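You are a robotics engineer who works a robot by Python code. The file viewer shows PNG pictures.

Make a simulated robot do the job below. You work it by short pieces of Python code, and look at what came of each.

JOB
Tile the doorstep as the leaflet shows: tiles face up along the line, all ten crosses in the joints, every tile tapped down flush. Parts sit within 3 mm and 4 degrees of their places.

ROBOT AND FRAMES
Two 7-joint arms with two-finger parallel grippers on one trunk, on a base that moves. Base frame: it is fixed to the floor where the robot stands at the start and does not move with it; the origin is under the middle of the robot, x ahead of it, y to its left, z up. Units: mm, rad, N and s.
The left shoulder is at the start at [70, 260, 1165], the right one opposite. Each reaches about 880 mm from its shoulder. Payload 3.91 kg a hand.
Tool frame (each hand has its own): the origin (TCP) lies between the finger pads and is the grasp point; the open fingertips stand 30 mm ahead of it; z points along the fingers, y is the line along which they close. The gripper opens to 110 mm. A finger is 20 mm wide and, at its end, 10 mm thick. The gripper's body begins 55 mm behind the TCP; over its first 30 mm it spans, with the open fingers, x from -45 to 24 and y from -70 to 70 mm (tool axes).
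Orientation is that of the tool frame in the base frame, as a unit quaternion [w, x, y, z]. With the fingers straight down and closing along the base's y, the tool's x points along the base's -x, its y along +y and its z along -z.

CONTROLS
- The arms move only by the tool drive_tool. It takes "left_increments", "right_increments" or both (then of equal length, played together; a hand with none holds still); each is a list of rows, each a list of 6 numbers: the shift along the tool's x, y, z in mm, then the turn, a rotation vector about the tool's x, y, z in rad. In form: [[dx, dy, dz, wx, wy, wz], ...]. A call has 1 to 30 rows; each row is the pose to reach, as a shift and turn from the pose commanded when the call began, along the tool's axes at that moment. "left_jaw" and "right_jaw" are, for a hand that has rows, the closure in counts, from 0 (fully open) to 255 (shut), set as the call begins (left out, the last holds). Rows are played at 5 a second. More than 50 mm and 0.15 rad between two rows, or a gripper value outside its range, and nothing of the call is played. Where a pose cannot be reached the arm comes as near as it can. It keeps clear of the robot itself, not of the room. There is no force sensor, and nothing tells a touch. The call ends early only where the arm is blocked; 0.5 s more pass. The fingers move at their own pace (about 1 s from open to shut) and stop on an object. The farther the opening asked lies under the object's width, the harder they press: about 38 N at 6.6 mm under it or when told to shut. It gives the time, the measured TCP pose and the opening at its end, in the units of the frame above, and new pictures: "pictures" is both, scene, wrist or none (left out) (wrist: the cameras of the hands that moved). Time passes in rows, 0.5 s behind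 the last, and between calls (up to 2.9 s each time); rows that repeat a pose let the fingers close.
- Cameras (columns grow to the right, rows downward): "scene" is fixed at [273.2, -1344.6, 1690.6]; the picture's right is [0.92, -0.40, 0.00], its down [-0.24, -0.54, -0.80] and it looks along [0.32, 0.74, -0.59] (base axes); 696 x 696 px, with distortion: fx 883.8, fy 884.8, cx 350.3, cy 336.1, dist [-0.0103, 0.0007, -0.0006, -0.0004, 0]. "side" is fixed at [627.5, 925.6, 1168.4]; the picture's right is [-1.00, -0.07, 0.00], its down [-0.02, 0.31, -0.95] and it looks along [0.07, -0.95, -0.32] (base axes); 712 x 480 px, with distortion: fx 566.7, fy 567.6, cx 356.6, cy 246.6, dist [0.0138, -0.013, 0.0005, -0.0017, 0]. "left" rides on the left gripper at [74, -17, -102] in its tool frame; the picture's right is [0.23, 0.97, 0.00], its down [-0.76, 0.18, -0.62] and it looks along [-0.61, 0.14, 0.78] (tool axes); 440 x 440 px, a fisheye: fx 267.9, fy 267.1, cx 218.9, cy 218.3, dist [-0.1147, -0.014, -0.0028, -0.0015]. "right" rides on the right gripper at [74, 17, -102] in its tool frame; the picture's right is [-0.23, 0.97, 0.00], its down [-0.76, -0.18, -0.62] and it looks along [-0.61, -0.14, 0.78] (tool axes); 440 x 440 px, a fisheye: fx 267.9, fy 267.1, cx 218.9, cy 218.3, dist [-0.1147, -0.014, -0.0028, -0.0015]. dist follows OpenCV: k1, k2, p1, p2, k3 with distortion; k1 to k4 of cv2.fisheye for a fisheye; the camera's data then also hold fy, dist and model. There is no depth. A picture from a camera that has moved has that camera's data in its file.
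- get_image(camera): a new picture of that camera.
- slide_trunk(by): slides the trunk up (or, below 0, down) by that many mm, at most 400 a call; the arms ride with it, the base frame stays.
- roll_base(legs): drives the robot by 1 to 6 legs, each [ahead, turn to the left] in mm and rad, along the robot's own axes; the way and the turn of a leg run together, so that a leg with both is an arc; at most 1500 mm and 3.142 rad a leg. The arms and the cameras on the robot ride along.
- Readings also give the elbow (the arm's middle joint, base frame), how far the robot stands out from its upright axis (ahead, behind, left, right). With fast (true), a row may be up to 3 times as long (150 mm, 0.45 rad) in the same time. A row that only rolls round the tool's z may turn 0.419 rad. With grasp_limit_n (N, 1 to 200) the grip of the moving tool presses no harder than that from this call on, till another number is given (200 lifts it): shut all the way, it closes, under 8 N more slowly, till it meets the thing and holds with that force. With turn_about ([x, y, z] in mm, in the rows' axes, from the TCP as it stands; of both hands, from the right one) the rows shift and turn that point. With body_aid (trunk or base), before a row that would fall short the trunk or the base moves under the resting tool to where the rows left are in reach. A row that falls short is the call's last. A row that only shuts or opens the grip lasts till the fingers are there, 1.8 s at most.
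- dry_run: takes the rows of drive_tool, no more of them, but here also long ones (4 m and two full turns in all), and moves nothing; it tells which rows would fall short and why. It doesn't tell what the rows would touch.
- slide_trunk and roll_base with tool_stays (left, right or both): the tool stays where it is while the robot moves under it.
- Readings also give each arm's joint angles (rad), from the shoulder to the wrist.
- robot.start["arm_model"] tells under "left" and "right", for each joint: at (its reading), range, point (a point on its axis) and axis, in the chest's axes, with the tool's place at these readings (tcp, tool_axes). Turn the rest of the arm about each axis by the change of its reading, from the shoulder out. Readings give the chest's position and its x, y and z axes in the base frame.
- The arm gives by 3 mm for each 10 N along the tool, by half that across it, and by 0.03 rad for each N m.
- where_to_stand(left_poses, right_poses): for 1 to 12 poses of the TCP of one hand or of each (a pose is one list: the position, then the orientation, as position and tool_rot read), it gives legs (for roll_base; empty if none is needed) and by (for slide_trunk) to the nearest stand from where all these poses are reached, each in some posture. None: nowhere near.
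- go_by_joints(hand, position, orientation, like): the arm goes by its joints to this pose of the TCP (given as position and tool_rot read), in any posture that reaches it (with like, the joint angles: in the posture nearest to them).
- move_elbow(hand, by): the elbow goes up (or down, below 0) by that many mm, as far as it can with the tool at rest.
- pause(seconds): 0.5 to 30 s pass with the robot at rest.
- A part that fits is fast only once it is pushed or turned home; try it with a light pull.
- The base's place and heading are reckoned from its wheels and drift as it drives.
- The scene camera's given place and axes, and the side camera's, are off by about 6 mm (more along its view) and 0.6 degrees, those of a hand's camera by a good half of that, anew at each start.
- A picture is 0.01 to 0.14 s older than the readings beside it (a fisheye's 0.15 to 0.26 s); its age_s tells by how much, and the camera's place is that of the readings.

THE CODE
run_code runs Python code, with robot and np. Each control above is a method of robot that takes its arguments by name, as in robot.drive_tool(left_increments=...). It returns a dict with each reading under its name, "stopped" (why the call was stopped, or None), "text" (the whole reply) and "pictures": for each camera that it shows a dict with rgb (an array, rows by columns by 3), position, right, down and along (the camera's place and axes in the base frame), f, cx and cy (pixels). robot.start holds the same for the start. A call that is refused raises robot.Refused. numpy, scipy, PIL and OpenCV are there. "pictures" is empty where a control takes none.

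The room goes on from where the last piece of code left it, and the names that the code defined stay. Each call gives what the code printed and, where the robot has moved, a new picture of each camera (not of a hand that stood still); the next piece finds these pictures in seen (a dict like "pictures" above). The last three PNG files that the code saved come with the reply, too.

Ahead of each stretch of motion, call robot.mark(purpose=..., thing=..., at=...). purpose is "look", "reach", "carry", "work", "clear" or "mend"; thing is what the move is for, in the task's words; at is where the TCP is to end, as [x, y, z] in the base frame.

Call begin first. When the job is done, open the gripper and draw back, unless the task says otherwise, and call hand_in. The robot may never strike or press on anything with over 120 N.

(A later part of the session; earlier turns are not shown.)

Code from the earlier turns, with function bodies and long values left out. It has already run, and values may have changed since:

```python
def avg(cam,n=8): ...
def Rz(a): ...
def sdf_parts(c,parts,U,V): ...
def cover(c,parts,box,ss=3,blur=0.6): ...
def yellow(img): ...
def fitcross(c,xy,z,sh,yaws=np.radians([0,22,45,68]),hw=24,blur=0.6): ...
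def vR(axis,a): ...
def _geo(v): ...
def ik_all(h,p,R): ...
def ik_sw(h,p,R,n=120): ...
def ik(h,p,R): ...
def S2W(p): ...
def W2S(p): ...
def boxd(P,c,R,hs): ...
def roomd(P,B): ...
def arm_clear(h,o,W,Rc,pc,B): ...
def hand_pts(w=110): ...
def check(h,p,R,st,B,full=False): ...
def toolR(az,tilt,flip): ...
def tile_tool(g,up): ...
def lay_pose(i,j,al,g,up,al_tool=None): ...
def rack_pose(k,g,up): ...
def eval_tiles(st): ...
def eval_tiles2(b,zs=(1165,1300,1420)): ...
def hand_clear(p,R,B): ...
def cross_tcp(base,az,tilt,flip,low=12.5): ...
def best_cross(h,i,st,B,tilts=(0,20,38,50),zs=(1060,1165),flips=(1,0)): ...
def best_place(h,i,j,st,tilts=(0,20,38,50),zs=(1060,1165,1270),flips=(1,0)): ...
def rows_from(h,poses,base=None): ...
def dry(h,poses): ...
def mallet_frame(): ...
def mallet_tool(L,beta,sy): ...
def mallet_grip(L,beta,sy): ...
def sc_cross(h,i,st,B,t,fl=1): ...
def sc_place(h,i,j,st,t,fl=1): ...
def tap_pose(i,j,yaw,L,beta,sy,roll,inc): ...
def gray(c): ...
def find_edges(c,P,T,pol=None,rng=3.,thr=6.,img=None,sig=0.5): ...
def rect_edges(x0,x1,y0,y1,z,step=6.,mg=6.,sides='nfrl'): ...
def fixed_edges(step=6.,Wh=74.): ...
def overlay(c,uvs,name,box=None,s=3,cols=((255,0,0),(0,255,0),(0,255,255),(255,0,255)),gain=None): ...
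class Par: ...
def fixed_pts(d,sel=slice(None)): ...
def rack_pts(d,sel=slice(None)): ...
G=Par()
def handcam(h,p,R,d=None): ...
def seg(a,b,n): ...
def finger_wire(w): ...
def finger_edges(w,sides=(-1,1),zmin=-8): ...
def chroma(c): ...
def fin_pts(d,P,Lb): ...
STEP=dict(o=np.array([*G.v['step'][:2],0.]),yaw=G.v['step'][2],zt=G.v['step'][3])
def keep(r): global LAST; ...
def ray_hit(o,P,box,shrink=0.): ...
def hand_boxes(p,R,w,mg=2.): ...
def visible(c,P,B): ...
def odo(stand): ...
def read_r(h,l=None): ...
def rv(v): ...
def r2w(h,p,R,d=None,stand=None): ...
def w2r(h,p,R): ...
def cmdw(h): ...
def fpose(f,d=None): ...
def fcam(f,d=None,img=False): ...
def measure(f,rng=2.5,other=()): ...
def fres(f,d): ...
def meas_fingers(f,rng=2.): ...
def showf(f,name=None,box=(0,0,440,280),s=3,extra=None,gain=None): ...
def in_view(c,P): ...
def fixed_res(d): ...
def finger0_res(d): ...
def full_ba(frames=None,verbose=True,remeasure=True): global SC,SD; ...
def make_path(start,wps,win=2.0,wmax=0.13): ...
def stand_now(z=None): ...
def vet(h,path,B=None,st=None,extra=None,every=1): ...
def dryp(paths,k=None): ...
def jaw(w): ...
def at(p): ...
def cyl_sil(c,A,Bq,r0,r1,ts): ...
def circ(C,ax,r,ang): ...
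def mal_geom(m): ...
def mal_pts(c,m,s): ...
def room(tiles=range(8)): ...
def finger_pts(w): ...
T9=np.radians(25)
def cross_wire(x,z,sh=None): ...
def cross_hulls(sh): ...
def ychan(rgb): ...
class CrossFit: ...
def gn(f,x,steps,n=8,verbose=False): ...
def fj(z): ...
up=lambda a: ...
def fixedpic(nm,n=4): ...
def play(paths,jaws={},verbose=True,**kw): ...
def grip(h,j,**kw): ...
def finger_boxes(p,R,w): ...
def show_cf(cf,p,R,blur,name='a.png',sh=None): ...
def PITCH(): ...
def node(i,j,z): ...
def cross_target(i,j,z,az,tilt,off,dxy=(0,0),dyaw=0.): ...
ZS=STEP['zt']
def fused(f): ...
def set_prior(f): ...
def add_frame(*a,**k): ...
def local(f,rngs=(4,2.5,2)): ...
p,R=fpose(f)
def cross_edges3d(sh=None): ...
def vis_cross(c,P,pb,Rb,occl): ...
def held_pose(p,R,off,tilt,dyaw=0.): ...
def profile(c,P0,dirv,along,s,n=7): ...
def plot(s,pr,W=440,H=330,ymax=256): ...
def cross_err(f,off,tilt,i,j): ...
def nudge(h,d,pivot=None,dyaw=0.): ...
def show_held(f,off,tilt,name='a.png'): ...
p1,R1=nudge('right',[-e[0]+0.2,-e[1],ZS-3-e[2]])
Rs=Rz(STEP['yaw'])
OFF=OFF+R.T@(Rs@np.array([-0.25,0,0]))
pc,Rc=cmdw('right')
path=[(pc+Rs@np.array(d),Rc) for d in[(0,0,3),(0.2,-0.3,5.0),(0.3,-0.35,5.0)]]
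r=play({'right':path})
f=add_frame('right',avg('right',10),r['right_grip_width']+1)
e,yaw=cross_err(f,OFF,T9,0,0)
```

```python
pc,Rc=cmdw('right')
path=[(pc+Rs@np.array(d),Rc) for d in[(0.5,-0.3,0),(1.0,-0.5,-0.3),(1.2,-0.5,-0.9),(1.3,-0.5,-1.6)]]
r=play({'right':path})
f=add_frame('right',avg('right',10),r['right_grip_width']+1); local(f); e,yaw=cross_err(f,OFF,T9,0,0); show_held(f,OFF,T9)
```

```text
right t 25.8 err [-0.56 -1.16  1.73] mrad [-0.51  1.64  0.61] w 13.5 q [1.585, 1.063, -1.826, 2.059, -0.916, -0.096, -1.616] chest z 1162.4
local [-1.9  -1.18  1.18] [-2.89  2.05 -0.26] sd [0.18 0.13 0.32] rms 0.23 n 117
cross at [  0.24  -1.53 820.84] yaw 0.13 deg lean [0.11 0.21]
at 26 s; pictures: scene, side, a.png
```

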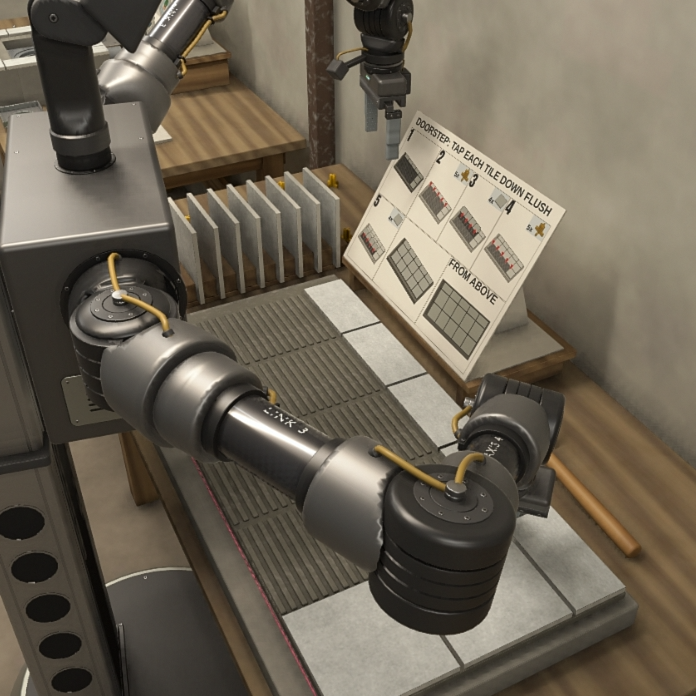

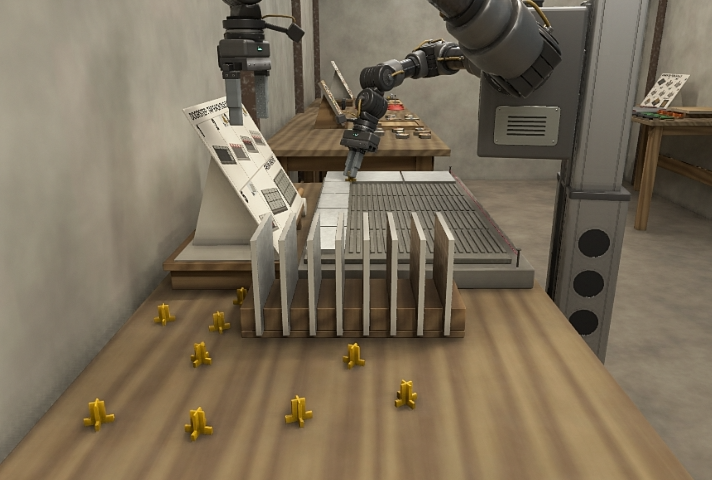

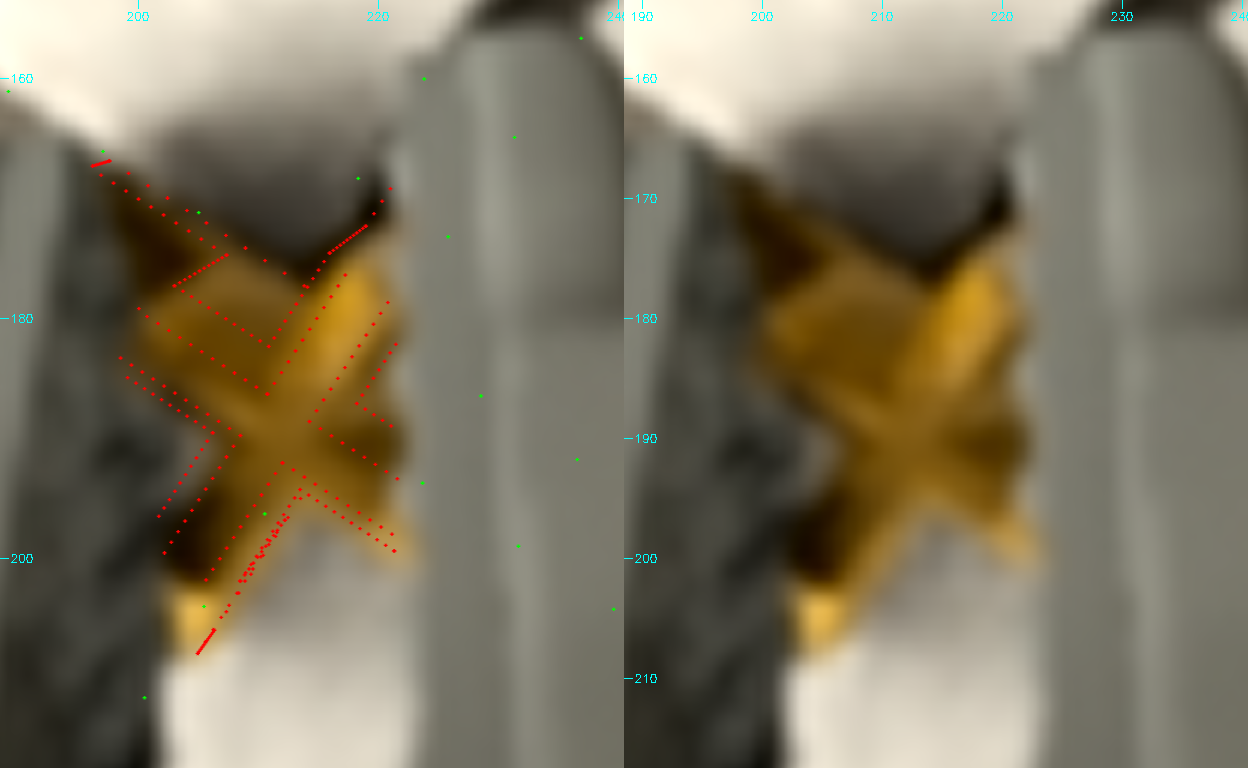

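```python
pc,Rc=cmdw('right')
path=[(pc+Rs@np.array(d),Rc) for d in[(-0.1,0.6,-0.2),(-0.2,1.1,-0.4),(-0.3,1.5,-0.6),(-0.4,1.9,-0.7),(-0.5,2.2,-0.8)]]
r=play({'right':path})
f=add_frame('right',avg('right',10),r['right_grip_width']+1); local(f); e,yaw=cross_err(f,OFF,T9,0,0); show_held(f,OFF,T9)
```

```text
right t 26.9 err [-0.18 -1.24  2.93] mrad [-5.33 -0.88 -3.14] w 13.5 q [1.585, 1.059, -1.824, 2.063, -0.92, -0.103, -1.609] chest z 1163.5
local [-1.43 -2.55  1.87] [-6.72 -0.33 -1.47] sd [0.18 0.13 0.32] rms 0.26 n 117
cross at [  0.22  -0.92 820.72] yaw 0.06 deg lean [-0.01  0.44]
at 27 s; pictures: scene, side, a.png
```

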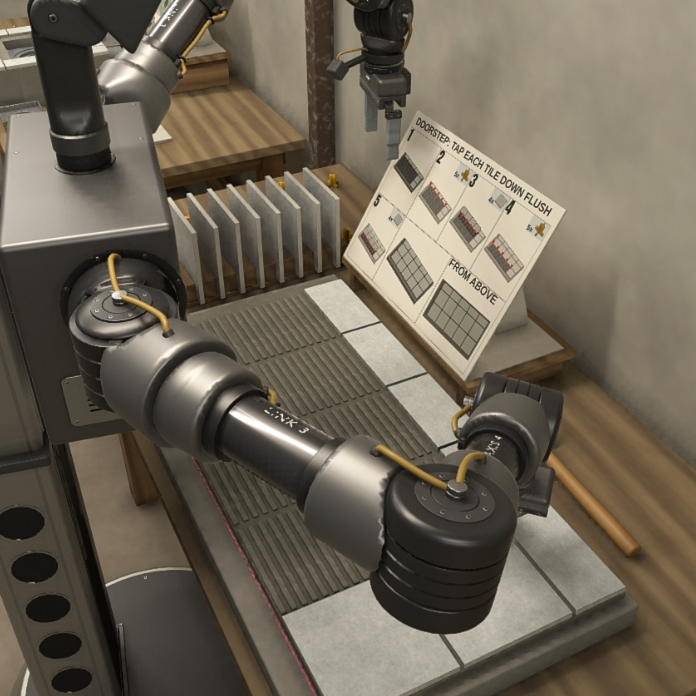

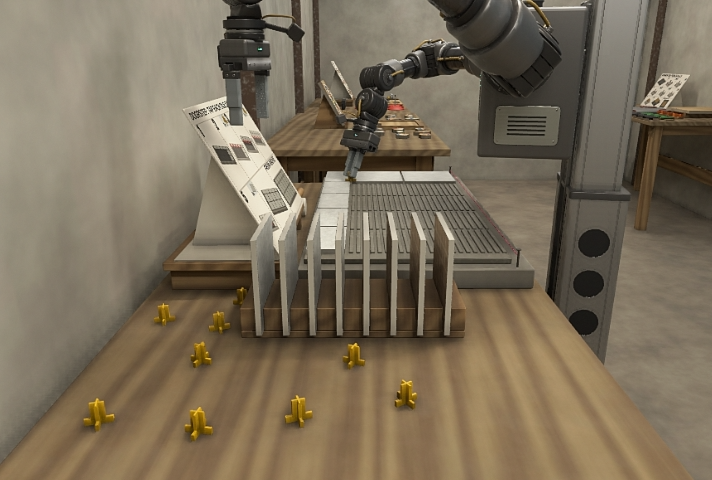

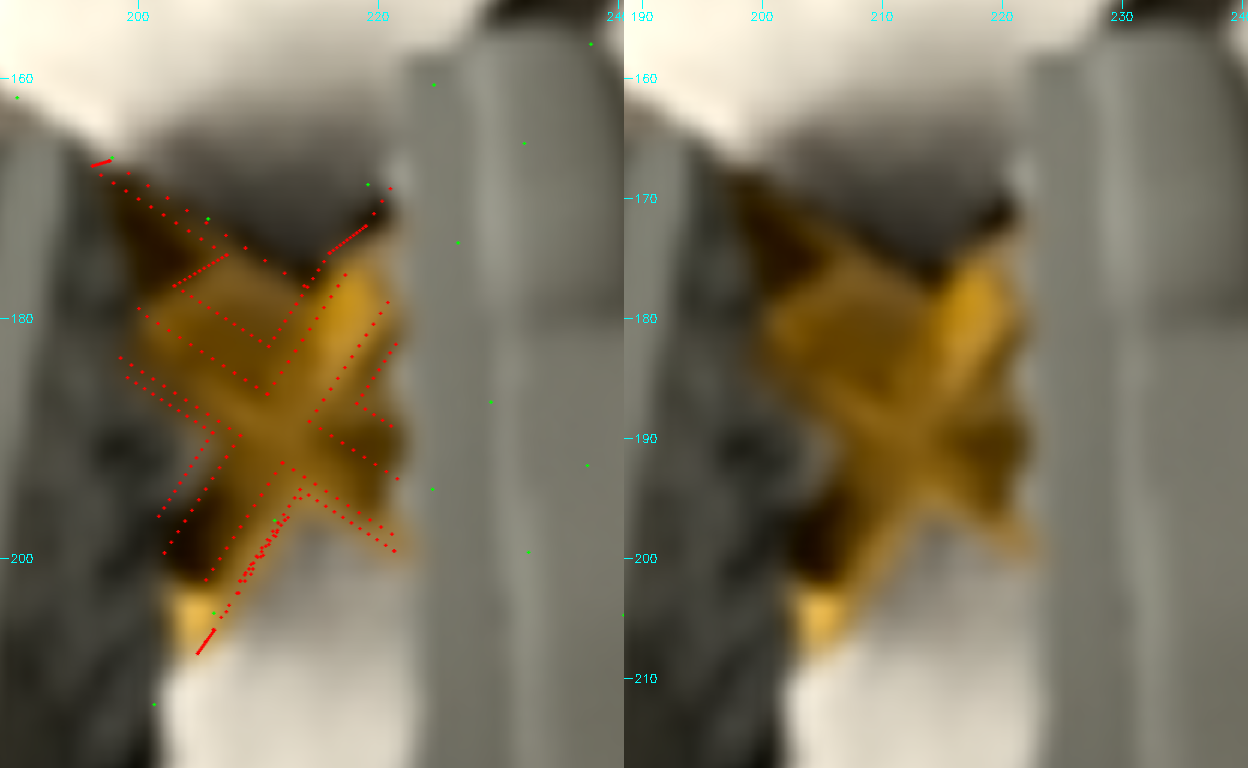

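```python
pc,Rc=cmdw('right')
path=[(pc+Rs@np.array(d),Rc) for d in[(-0.05,0.35,0),(-0.1,0.7,0),(-0.15,1.0,0)]]
r=play({'right':path})
f=add_frame('right',avg('right',10),r['right_grip_width']+1); local(f); e,yaw=cross_err(f,OFF,T9,0,0); show_held(f,OFF,T9)
```

```text
right t 27.8 err [-0.54 -1.64 -0.67] mrad [-5.51  5.93 -0.04] w 13.5 q [1.583, 1.054, -1.826, 2.063, -0.92, -0.105, -1.604] chest z 1163.4
local [-1.12 -1.79  1.78] [-6.46  3.95 -0.74] sd [0.18 0.13 0.31] rms 0.32 n 119
cross at [  0.23   0.85 820.62] yaw 0.10 deg lean [0.23 0.41]
at 28 s; pictures: scene, side, a.png
```

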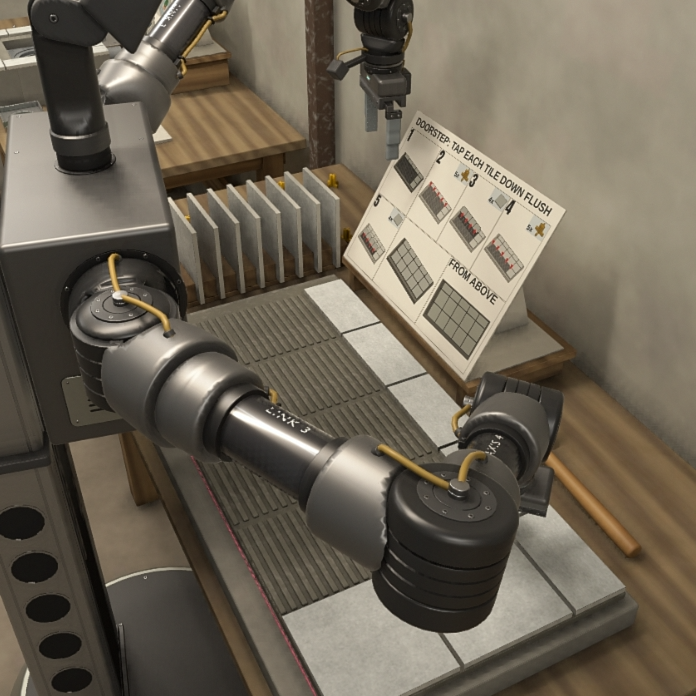

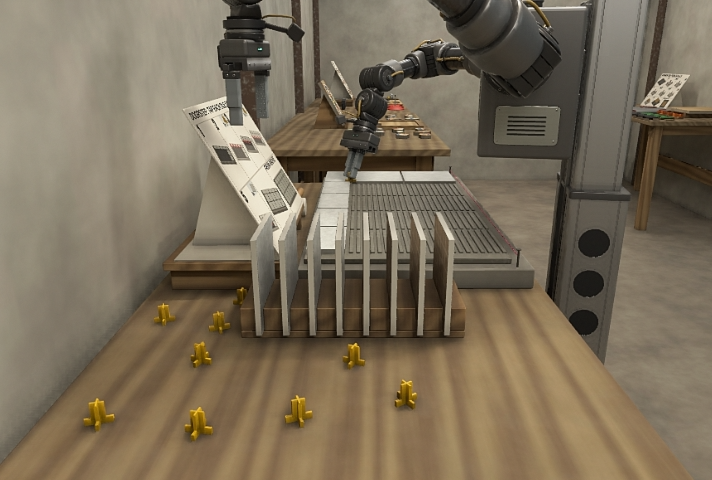

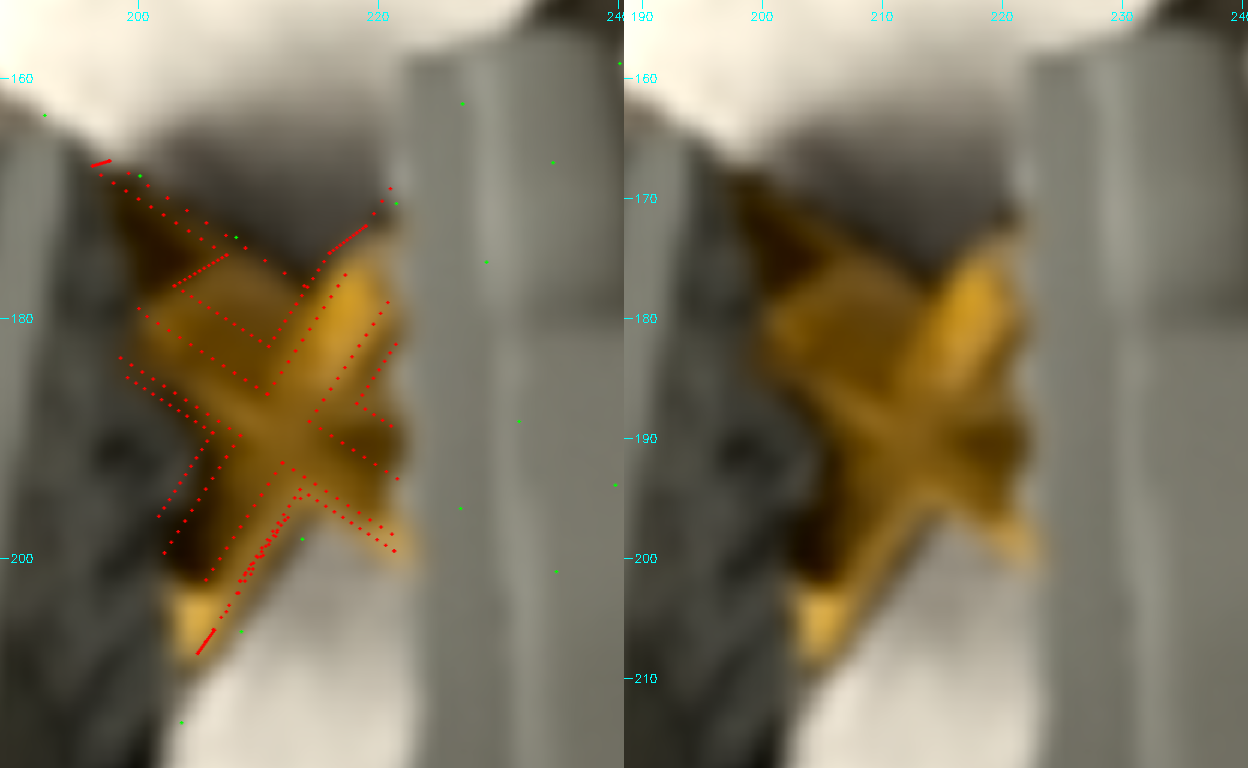

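```python
def cross_pose(i,j,d,z,az,tilt,off,lean=(0,0),dyaw=0.):
    "TCP pose for the cross's foot at node+d, height z, leaned by the rotation vector `lean` (step axes)"
    R=rv(Rz(STEP['yaw'])@np.array([*lean,0.]))@toolR(STEP['yaw']+np.radians(az)+dyaw,tilt,1); return node(i,j,z)+Rz(STEP['yaw'])@[*d,0]-R@off,R
pc,Rc=cmdw('right'); print('commanded cross',(pc+Rc@OFF-node(0,0,0))@Rs)
ln=np.array([-0.13,-0.13])
cp=lambda d,z,k:cross_pose(0,0,d,z,45,T9,OFF,ln*k)
path=[cp((0.5,2.6),822,0.05),cp((-1.5,2.8),823,0.45),cp((-2.5,2.8),822.5,0.85),cp((-2.5,2.5),820.5,1),cp((-1.2,1.2),819.3,1),cp((0.3,-0.3),818.8,1),cp((1.6,-1.6),818.5,1),cp((2.4,-2.2),818.0,1),cp((2.2,-2.0),817.0,1)]
dryp({'right':path})
robot.mark(purpose='work',thing='cross',at=at(path[-1][0]))
r=play({'right':path})
f=add_frame('right',avg('right',10),r['right_grip_width']+1); local(f); e,yaw=cross_err(f,OFF,T9,0,0); show_held(f,OFF,T9)
```

```text
commanded cross [  1.67   2.84 818.89]
dry: every row is in reach
right t 29.6 err [-2.88  2.37  2.74] mrad [ 4.25 -2.58  1.06] w 13.5 q [1.562, 1.068, -1.829, 2.196, -0.908, -0.361, -1.599] chest z 1163.2
local [-4.12  2.13  3.23] [ 3.81 -1.88 -1.06] sd [0.17 0.17 0.32] rms 0.26 n 112
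cross at [ -1.68   0.56 820.25] yaw -0.56 deg lean [-7.52  7.21]
at 30 s; pictures: scene, right, side, a.png
```

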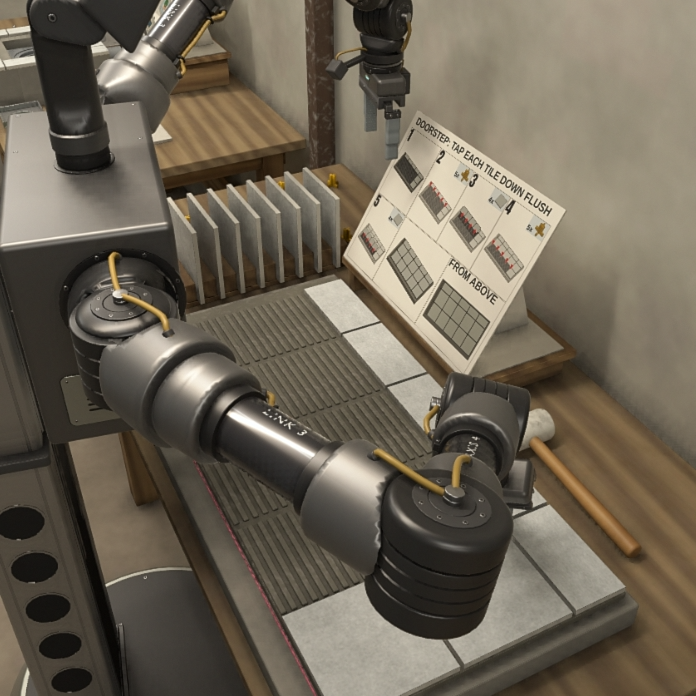

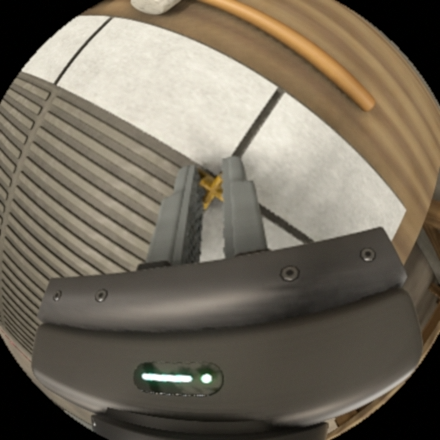

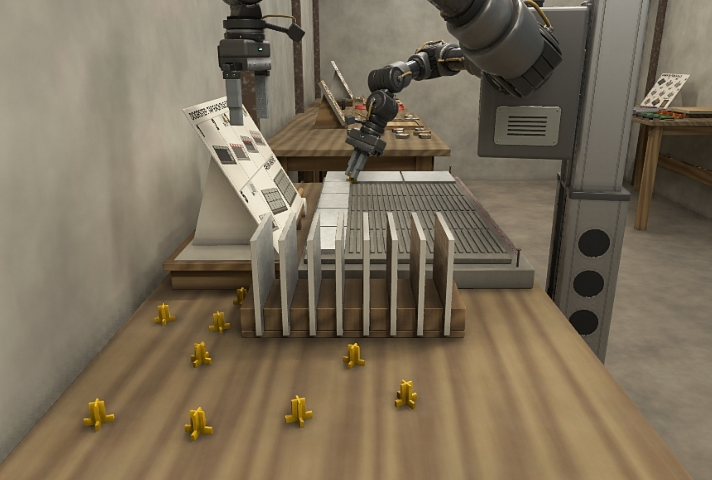

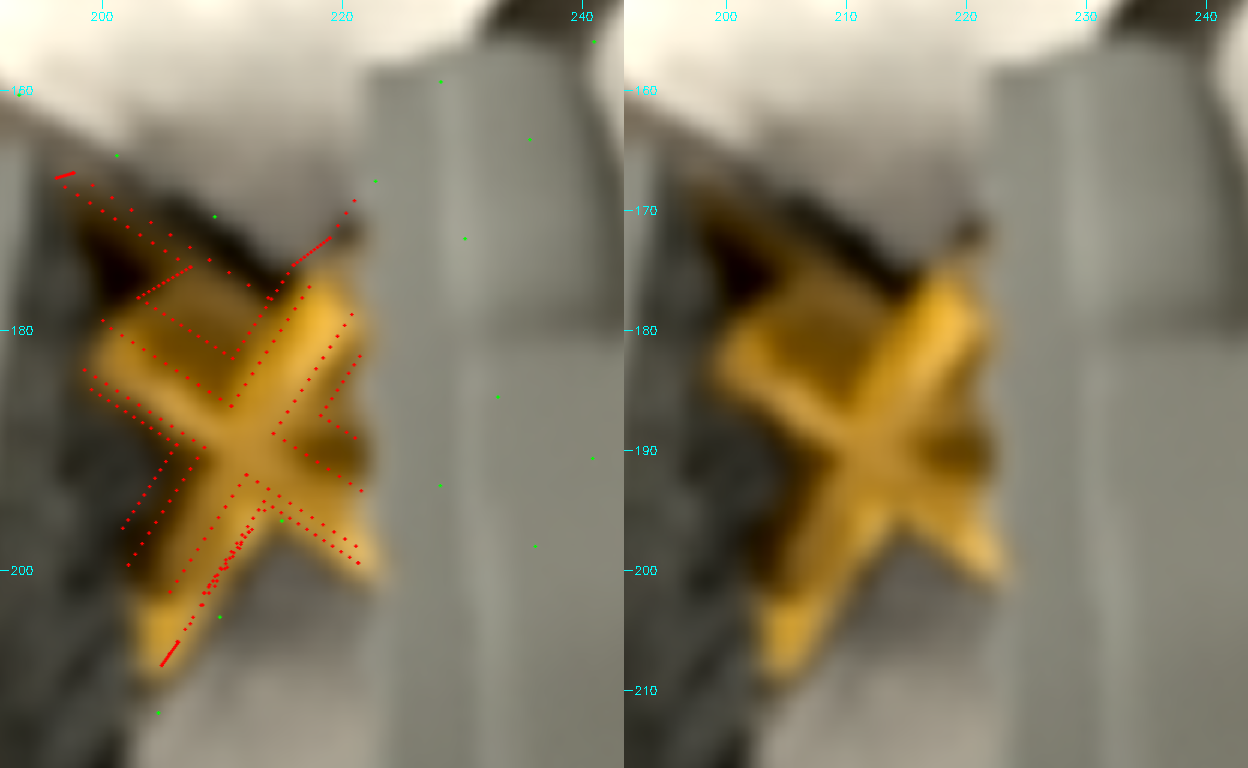

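```python
path=[cp((2.3,-2.0),818.5,1),cp((2.6,-2.1),819.6,1),cp((3.0,-2.3),819.9,1),cp((3.3,-2.4),819.7,1)]
r=play({'right':path})
f=add_frame('right',avg('right',10),r['right_grip_width']+1); local(f); e,yaw=cross_err(f,OFF,T9,0,0); show_held(f,OFF,T9)
```

```text
right t 30.6 err [-2.33  2.2   1.94] mrad [ 5.07  5.51 -3.14] w 13.5 q [1.564, 1.065, -1.829, 2.192, -0.915, -0.356, -1.593] chest z 1163.1
local [-4.16  2.22  0.88] [ 4.15  3.88 -2.12] sd [0.17 0.17 0.32] rms 0.23 n 111
cross at [ -0.85   0.27 820.54] yaw -0.58 deg lean [-7.19  7.17]
at 31 s; pictures: scene, side, a.png
```

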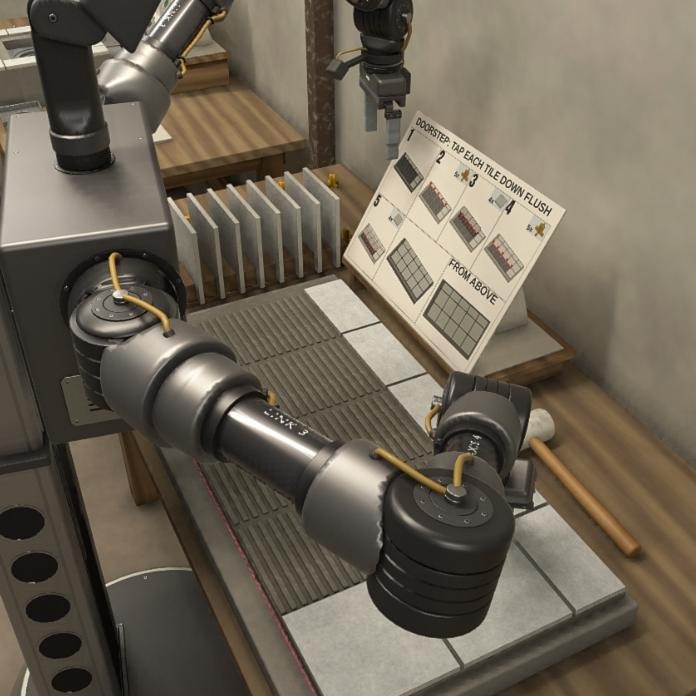

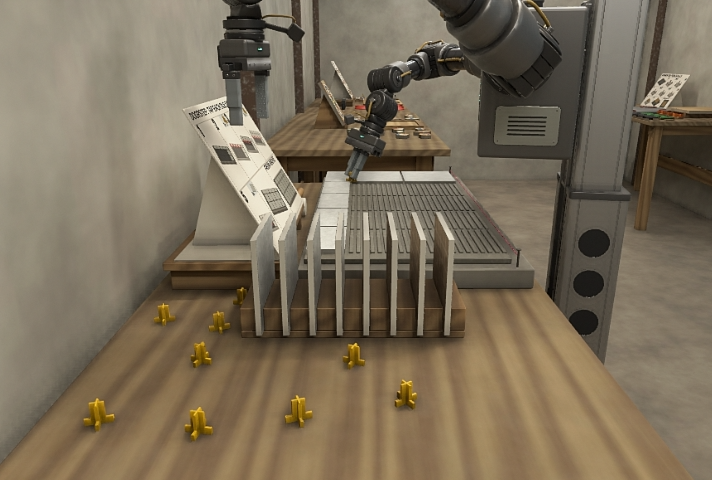

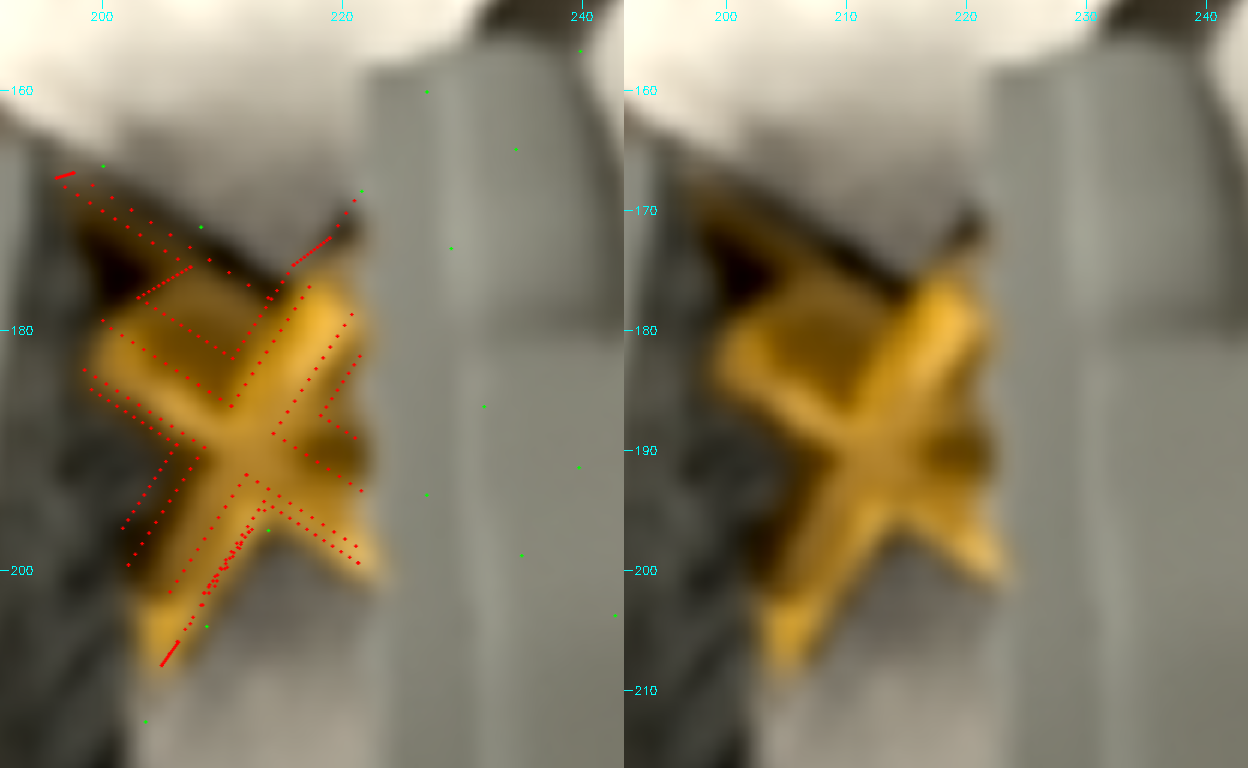

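```python
path=[cp((3.9,-2.7),819.6,1),cp((4.5,-3.0),819.3,1),cp((4.9,-3.2),818.6,1),cp((4.9,-3.2),817.6,1)]
r=play({'right':path})
f=add_frame('right',avg('right',10),r['right_grip_width']+1); local(f); e,yaw=cross_err(f,OFF,T9,0,0); show_held(f,OFF,T9)
```

```text
right t 31.5 err [-2.8   1.94  2.24] mrad [9.11 8.09 2.61] w 13.5 q [1.559, 1.065, -1.827, 2.182, -0.908, -0.346, -1.604] chest z 1163.2
local [-4.64  2.78  1.3 ] [7.27 5.97 1.34] sd [0.17 0.17 0.32] rms 0.28 n 110
cross at [  0.22   0.23 818.84] yaw -0.37 deg lean [-7.11  6.97]
at 32 s; pictures: scene, side, a.png
```

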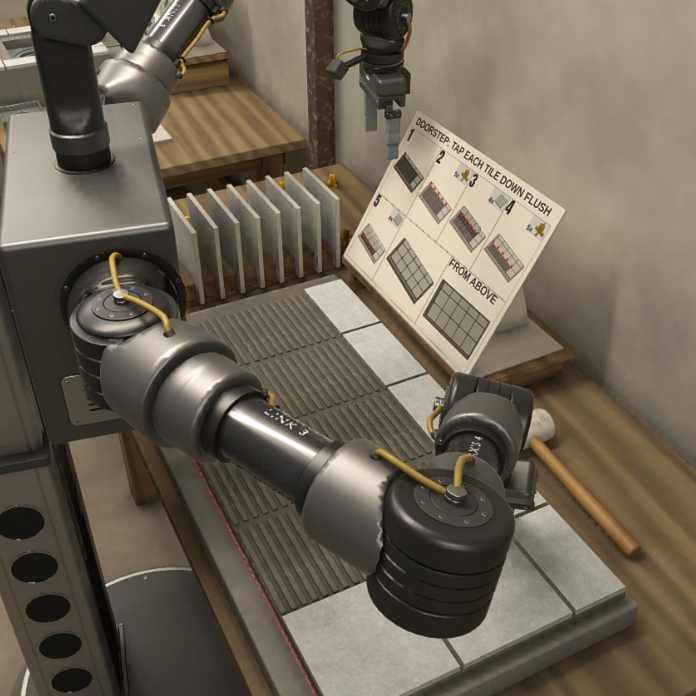

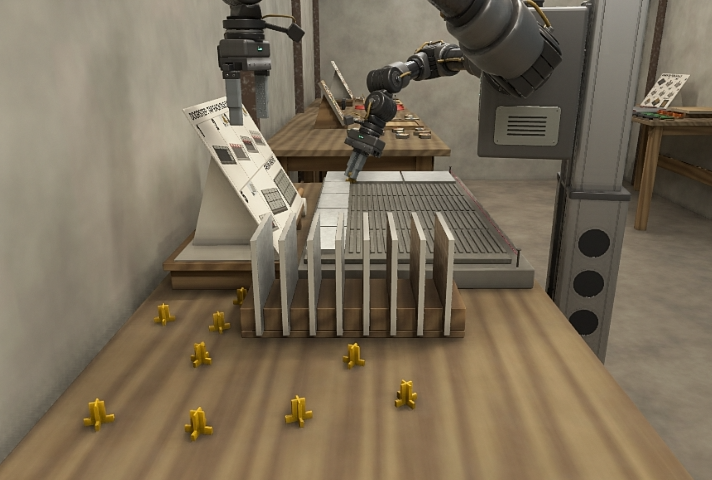

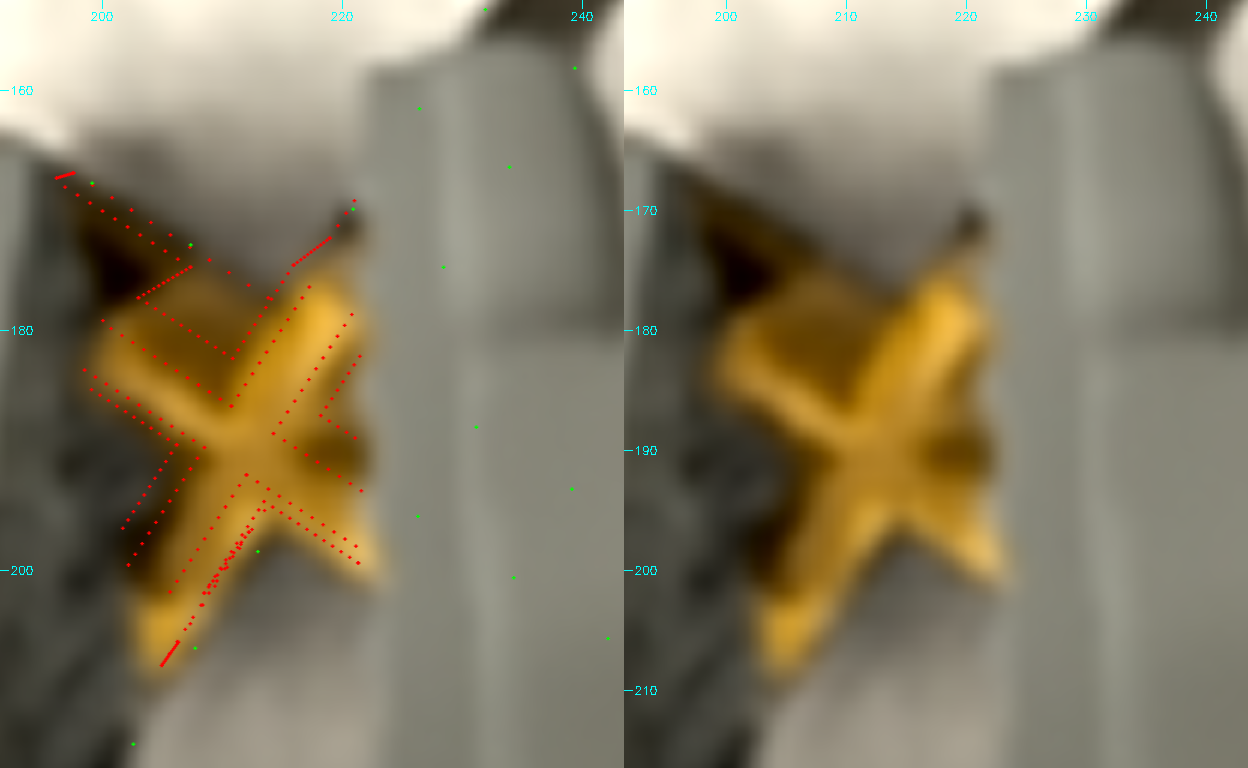

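```python
path=[cp((4.6,-2.9),816.6,0.9),cp((4.0,-2.3),815.4,0.7),cp((3.2,-1.5),814.2,0.45),cp((2.4,-0.7),813,0.2),cp((1.7,0),811.7,0.04),cp((1.4,0.3),810.5,0),cp((1.3,0.4),809.5,0)]
robot.mark(purpose='work',thing='cross',at=at(path[-1][0]))
r=play({'right':path})
f=add_frame('right',avg('right',10),r['right_grip_width']+1); local(f); e,yaw=cross_err(f,OFF,T9,0,0); show_held(f,OFF,T9)
```

```text
right t 33.2 err [1.01 0.17 2.22] mrad [-0.33 -0.52  2.9 ] w 13.5 q [1.548, 1.058, -1.829, 2.049, -0.887, -0.12, -1.637] chest z 1166.1
local [-1.1  -0.04  1.96] [-2.87 -1.62  2.41] sd [0.15 0.11 0.29] rms 0.26 n 114
cross at [  0.25   0.31 811.45] yaw 0.14 deg lean [-0.08  0.17]
at 33 s; pictures: scene, right, side, a.png
```

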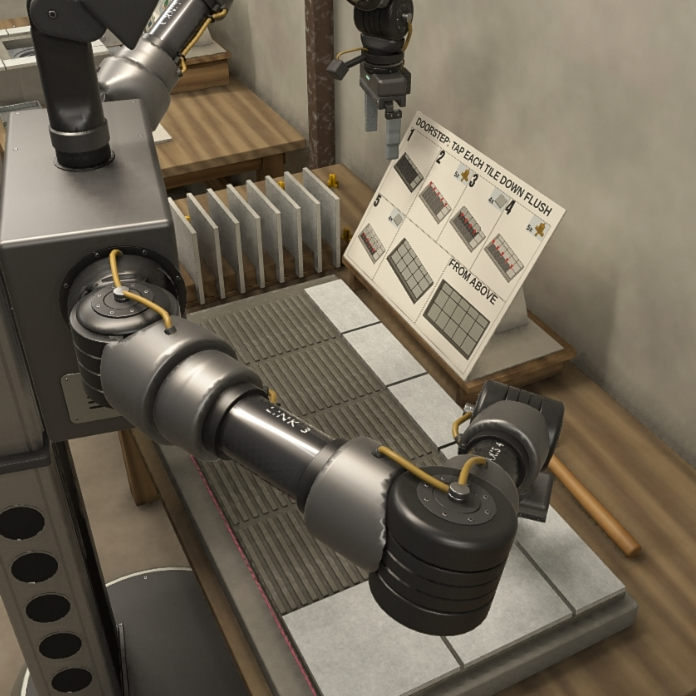

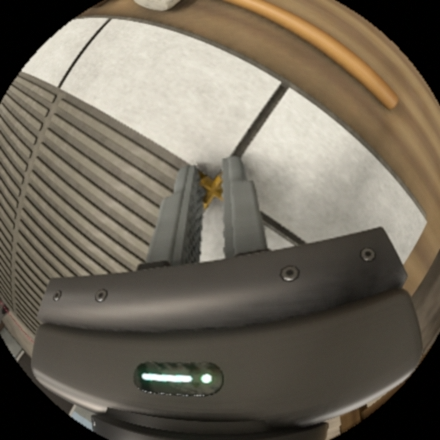

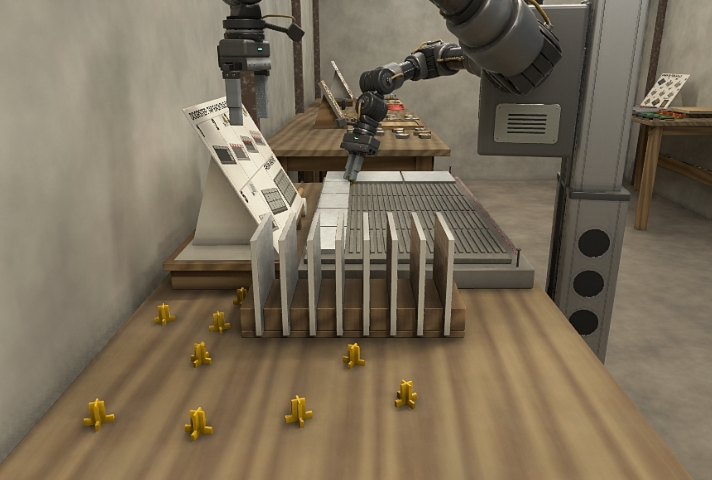

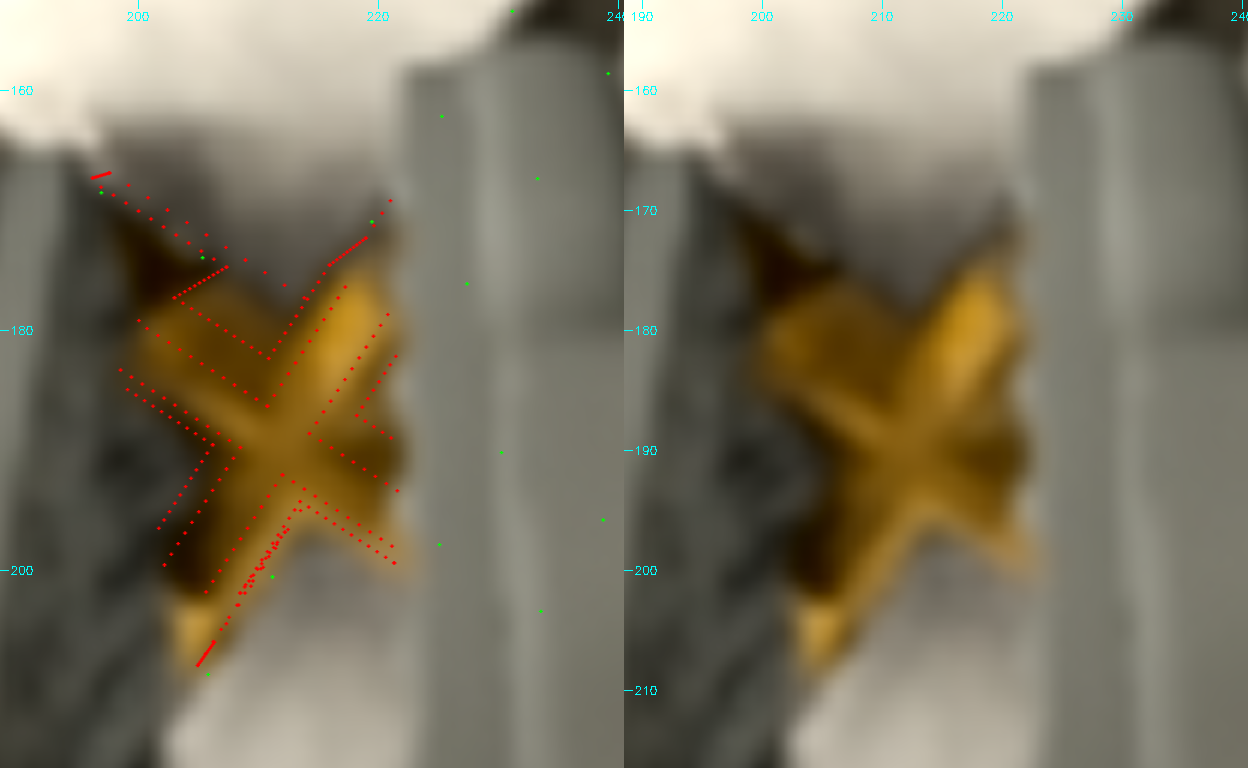

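```python
r=play({'right':[cp((1.3,0.4),807.5,0),cp((1.3,0.4),805.8,0)]})
f=add_frame('right',avg('right',10),r['right_grip_width']+1)
def local(f,rngs=(4,2.5,2),sig=(2,2,3)):
    m,s=G.pri[f['key']]; G.pri[f['key']]=(m,np.array([*sig,.003,.003,.003]))
    for rg in rngs: measure(f,rg); G.solve(lambda d:fres(f,d),[f['key']])
    out=G.v[f['key']].copy(); print('local',out[:3],out[3:]*1000,'sd',G.sd[f['key']][:3],'rms %.2f n %d'%(G.rms,f['E'][0].sum()+f['E'][3].sum())); G.pri[f['key']]=(m,s); return out
local(f); e,yaw=cross_err(f,OFF,T9,0,0)
r=play({'right':[cp((1.3,0.4),809,0),cp((1.3,0.4),812.5,0),cp((1.3,0.4),814.5,0)]})
f=add_frame('right',avg('right',10),r['right_grip_width']+1); local(f); e,yaw=cross_err(f,OFF,T9,0,0); show_held(f,OFF,T9)
```

```text
right t 33.9 err [0.92 0.12 5.82] mrad [-0.95 -3.21  2.33] w 13.5 q [1.546, 1.059, -1.827, 2.047, -0.885, -0.122, -1.641] chest z 1164.7
local [-1.24  0.04  5.68] [-3.18 -3.42  2.27] sd [0.15 0.11 0.3 ] rms 0.25 n 114
cross at [  0.2    0.38 811.48] yaw 0.13 deg lean [-0.18  0.19]
right t 35.0 err [0.12 0.71 0.82] mrad [-0.75  3.82  3.65] w 13.5 q [1.555, 1.061, -1.822, 2.053, -0.899, -0.112, -1.63] chest z 1166.3
local [-1.55 -0.07 -1.87] [-0.77  2.56  2.3 ] sd [0.15 0.12 0.3 ] rms 0.23 n 114
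cross at [ -0.38   0.42 812.62] yaw 0.13 deg lean [0.15 0.03]
at 35 s; pictures: scene, right, side, a.png
```

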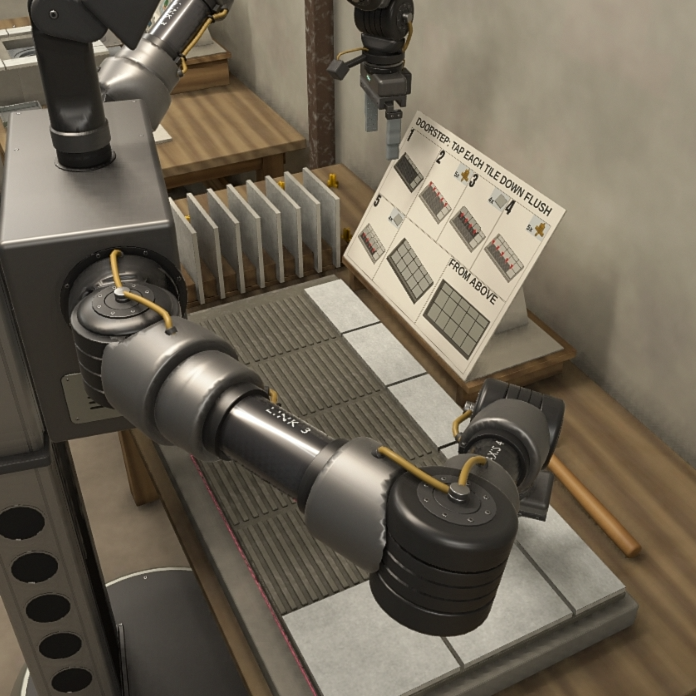

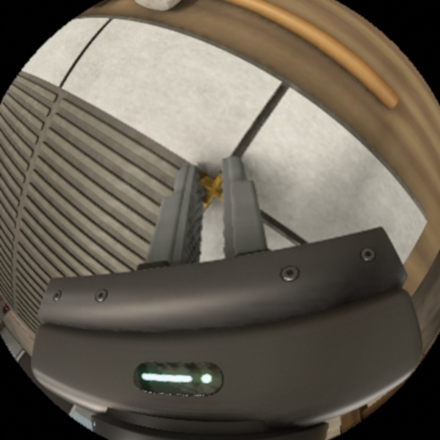

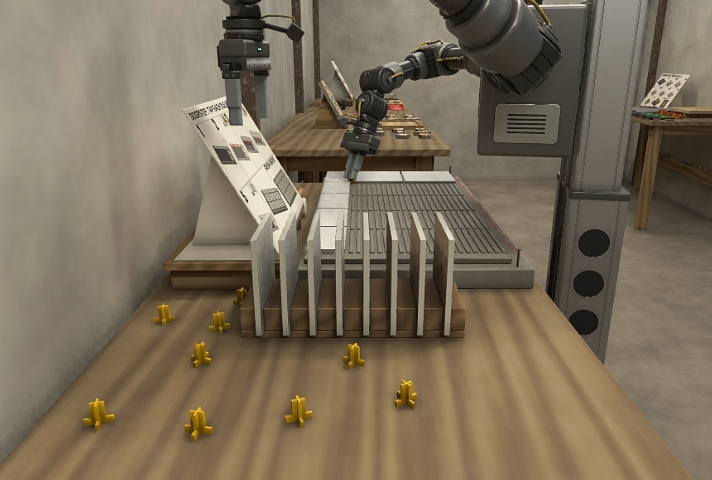

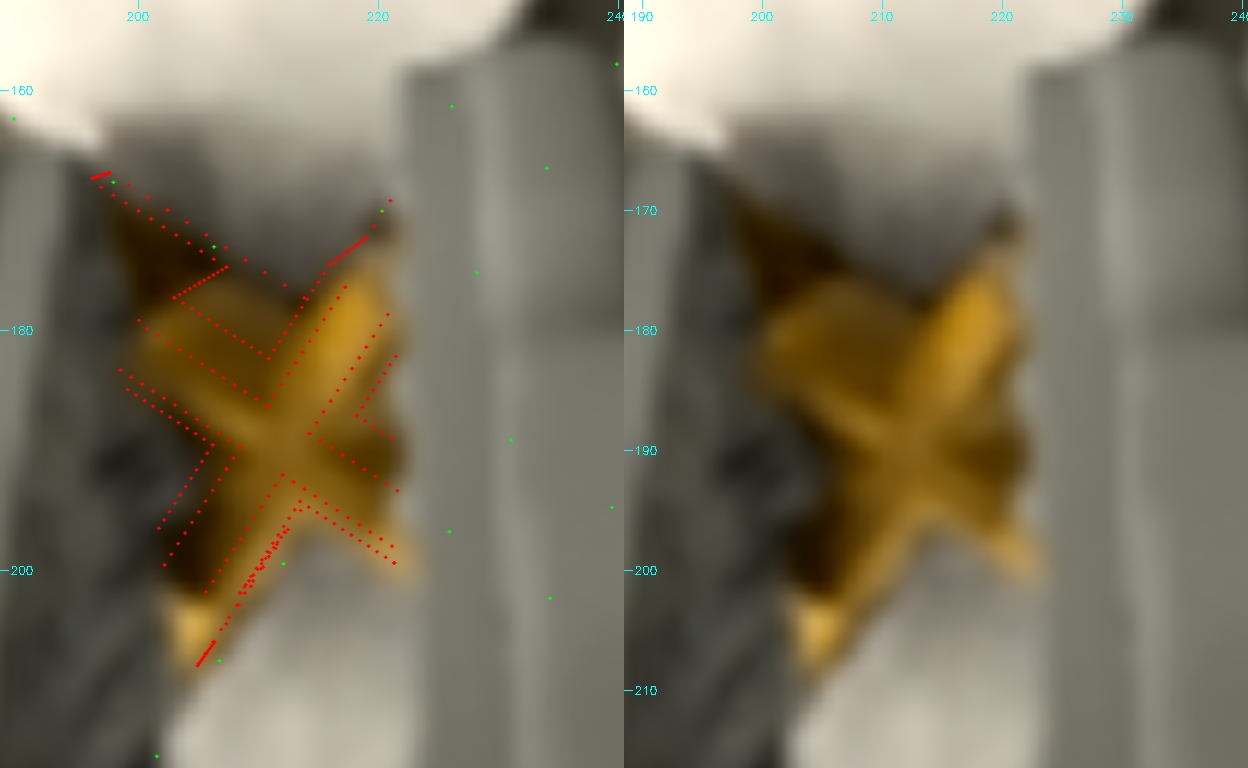

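```python
r=play({'right':[cp((1.3,0.3),z,0) for z in(812,808.5,805,802,800)]},{'right':255},grasp_limit_n=200)
f=add_frame('right',avg('right',10),r['right_grip_width']+1); local(f,sig=(2,2,4)); e,yaw=cross_err(f,OFF,T9,0,0)
r=play({'right':[cp((1.3,0.3),z,0) for z in(805,810,813.5,815.5)]})
f=add_frame('right',avg('right',10),r['right_grip_width']+1); local(f); e,yaw=cross_err(f,OFF,T9,0,0); show_held(f,OFF,T9)
```

```text
right t 36.1 err [ 0.35 -0.37 11.42] mrad [ 2.64 -6.08  4.94] w 13.2 q [1.538, 1.063, -1.82, 2.042, -0.881, -0.117, -1.651] chest z 1165.8
local [-1.64 -0.06 11.49] [ 0.27 -5.77  3.84] sd [0.15 0.11 0.3 ] rms 0.26 n 114
cross at [ -0.11   0.36 811.51] yaw 0.22 deg lean [-0.33  0.01]
right t 37.3 err [ 0.96  2.26 -1.08] mrad [1.57 2.97 5.64] w 13.2 q [1.548, 1.059, -1.813, 2.051, -0.902, -0.112, -1.632] chest z 1165.4
local [-1.   -0.01 -2.46] [-0.63  2.64  2.61] sd [0.15 0.12 0.3 ] rms 0.24 n 115
cross at [  0.17   0.35 813.03] yaw 0.15 deg lean [0.15 0.03]
at 37 s; pictures: scene, side, a.png
```

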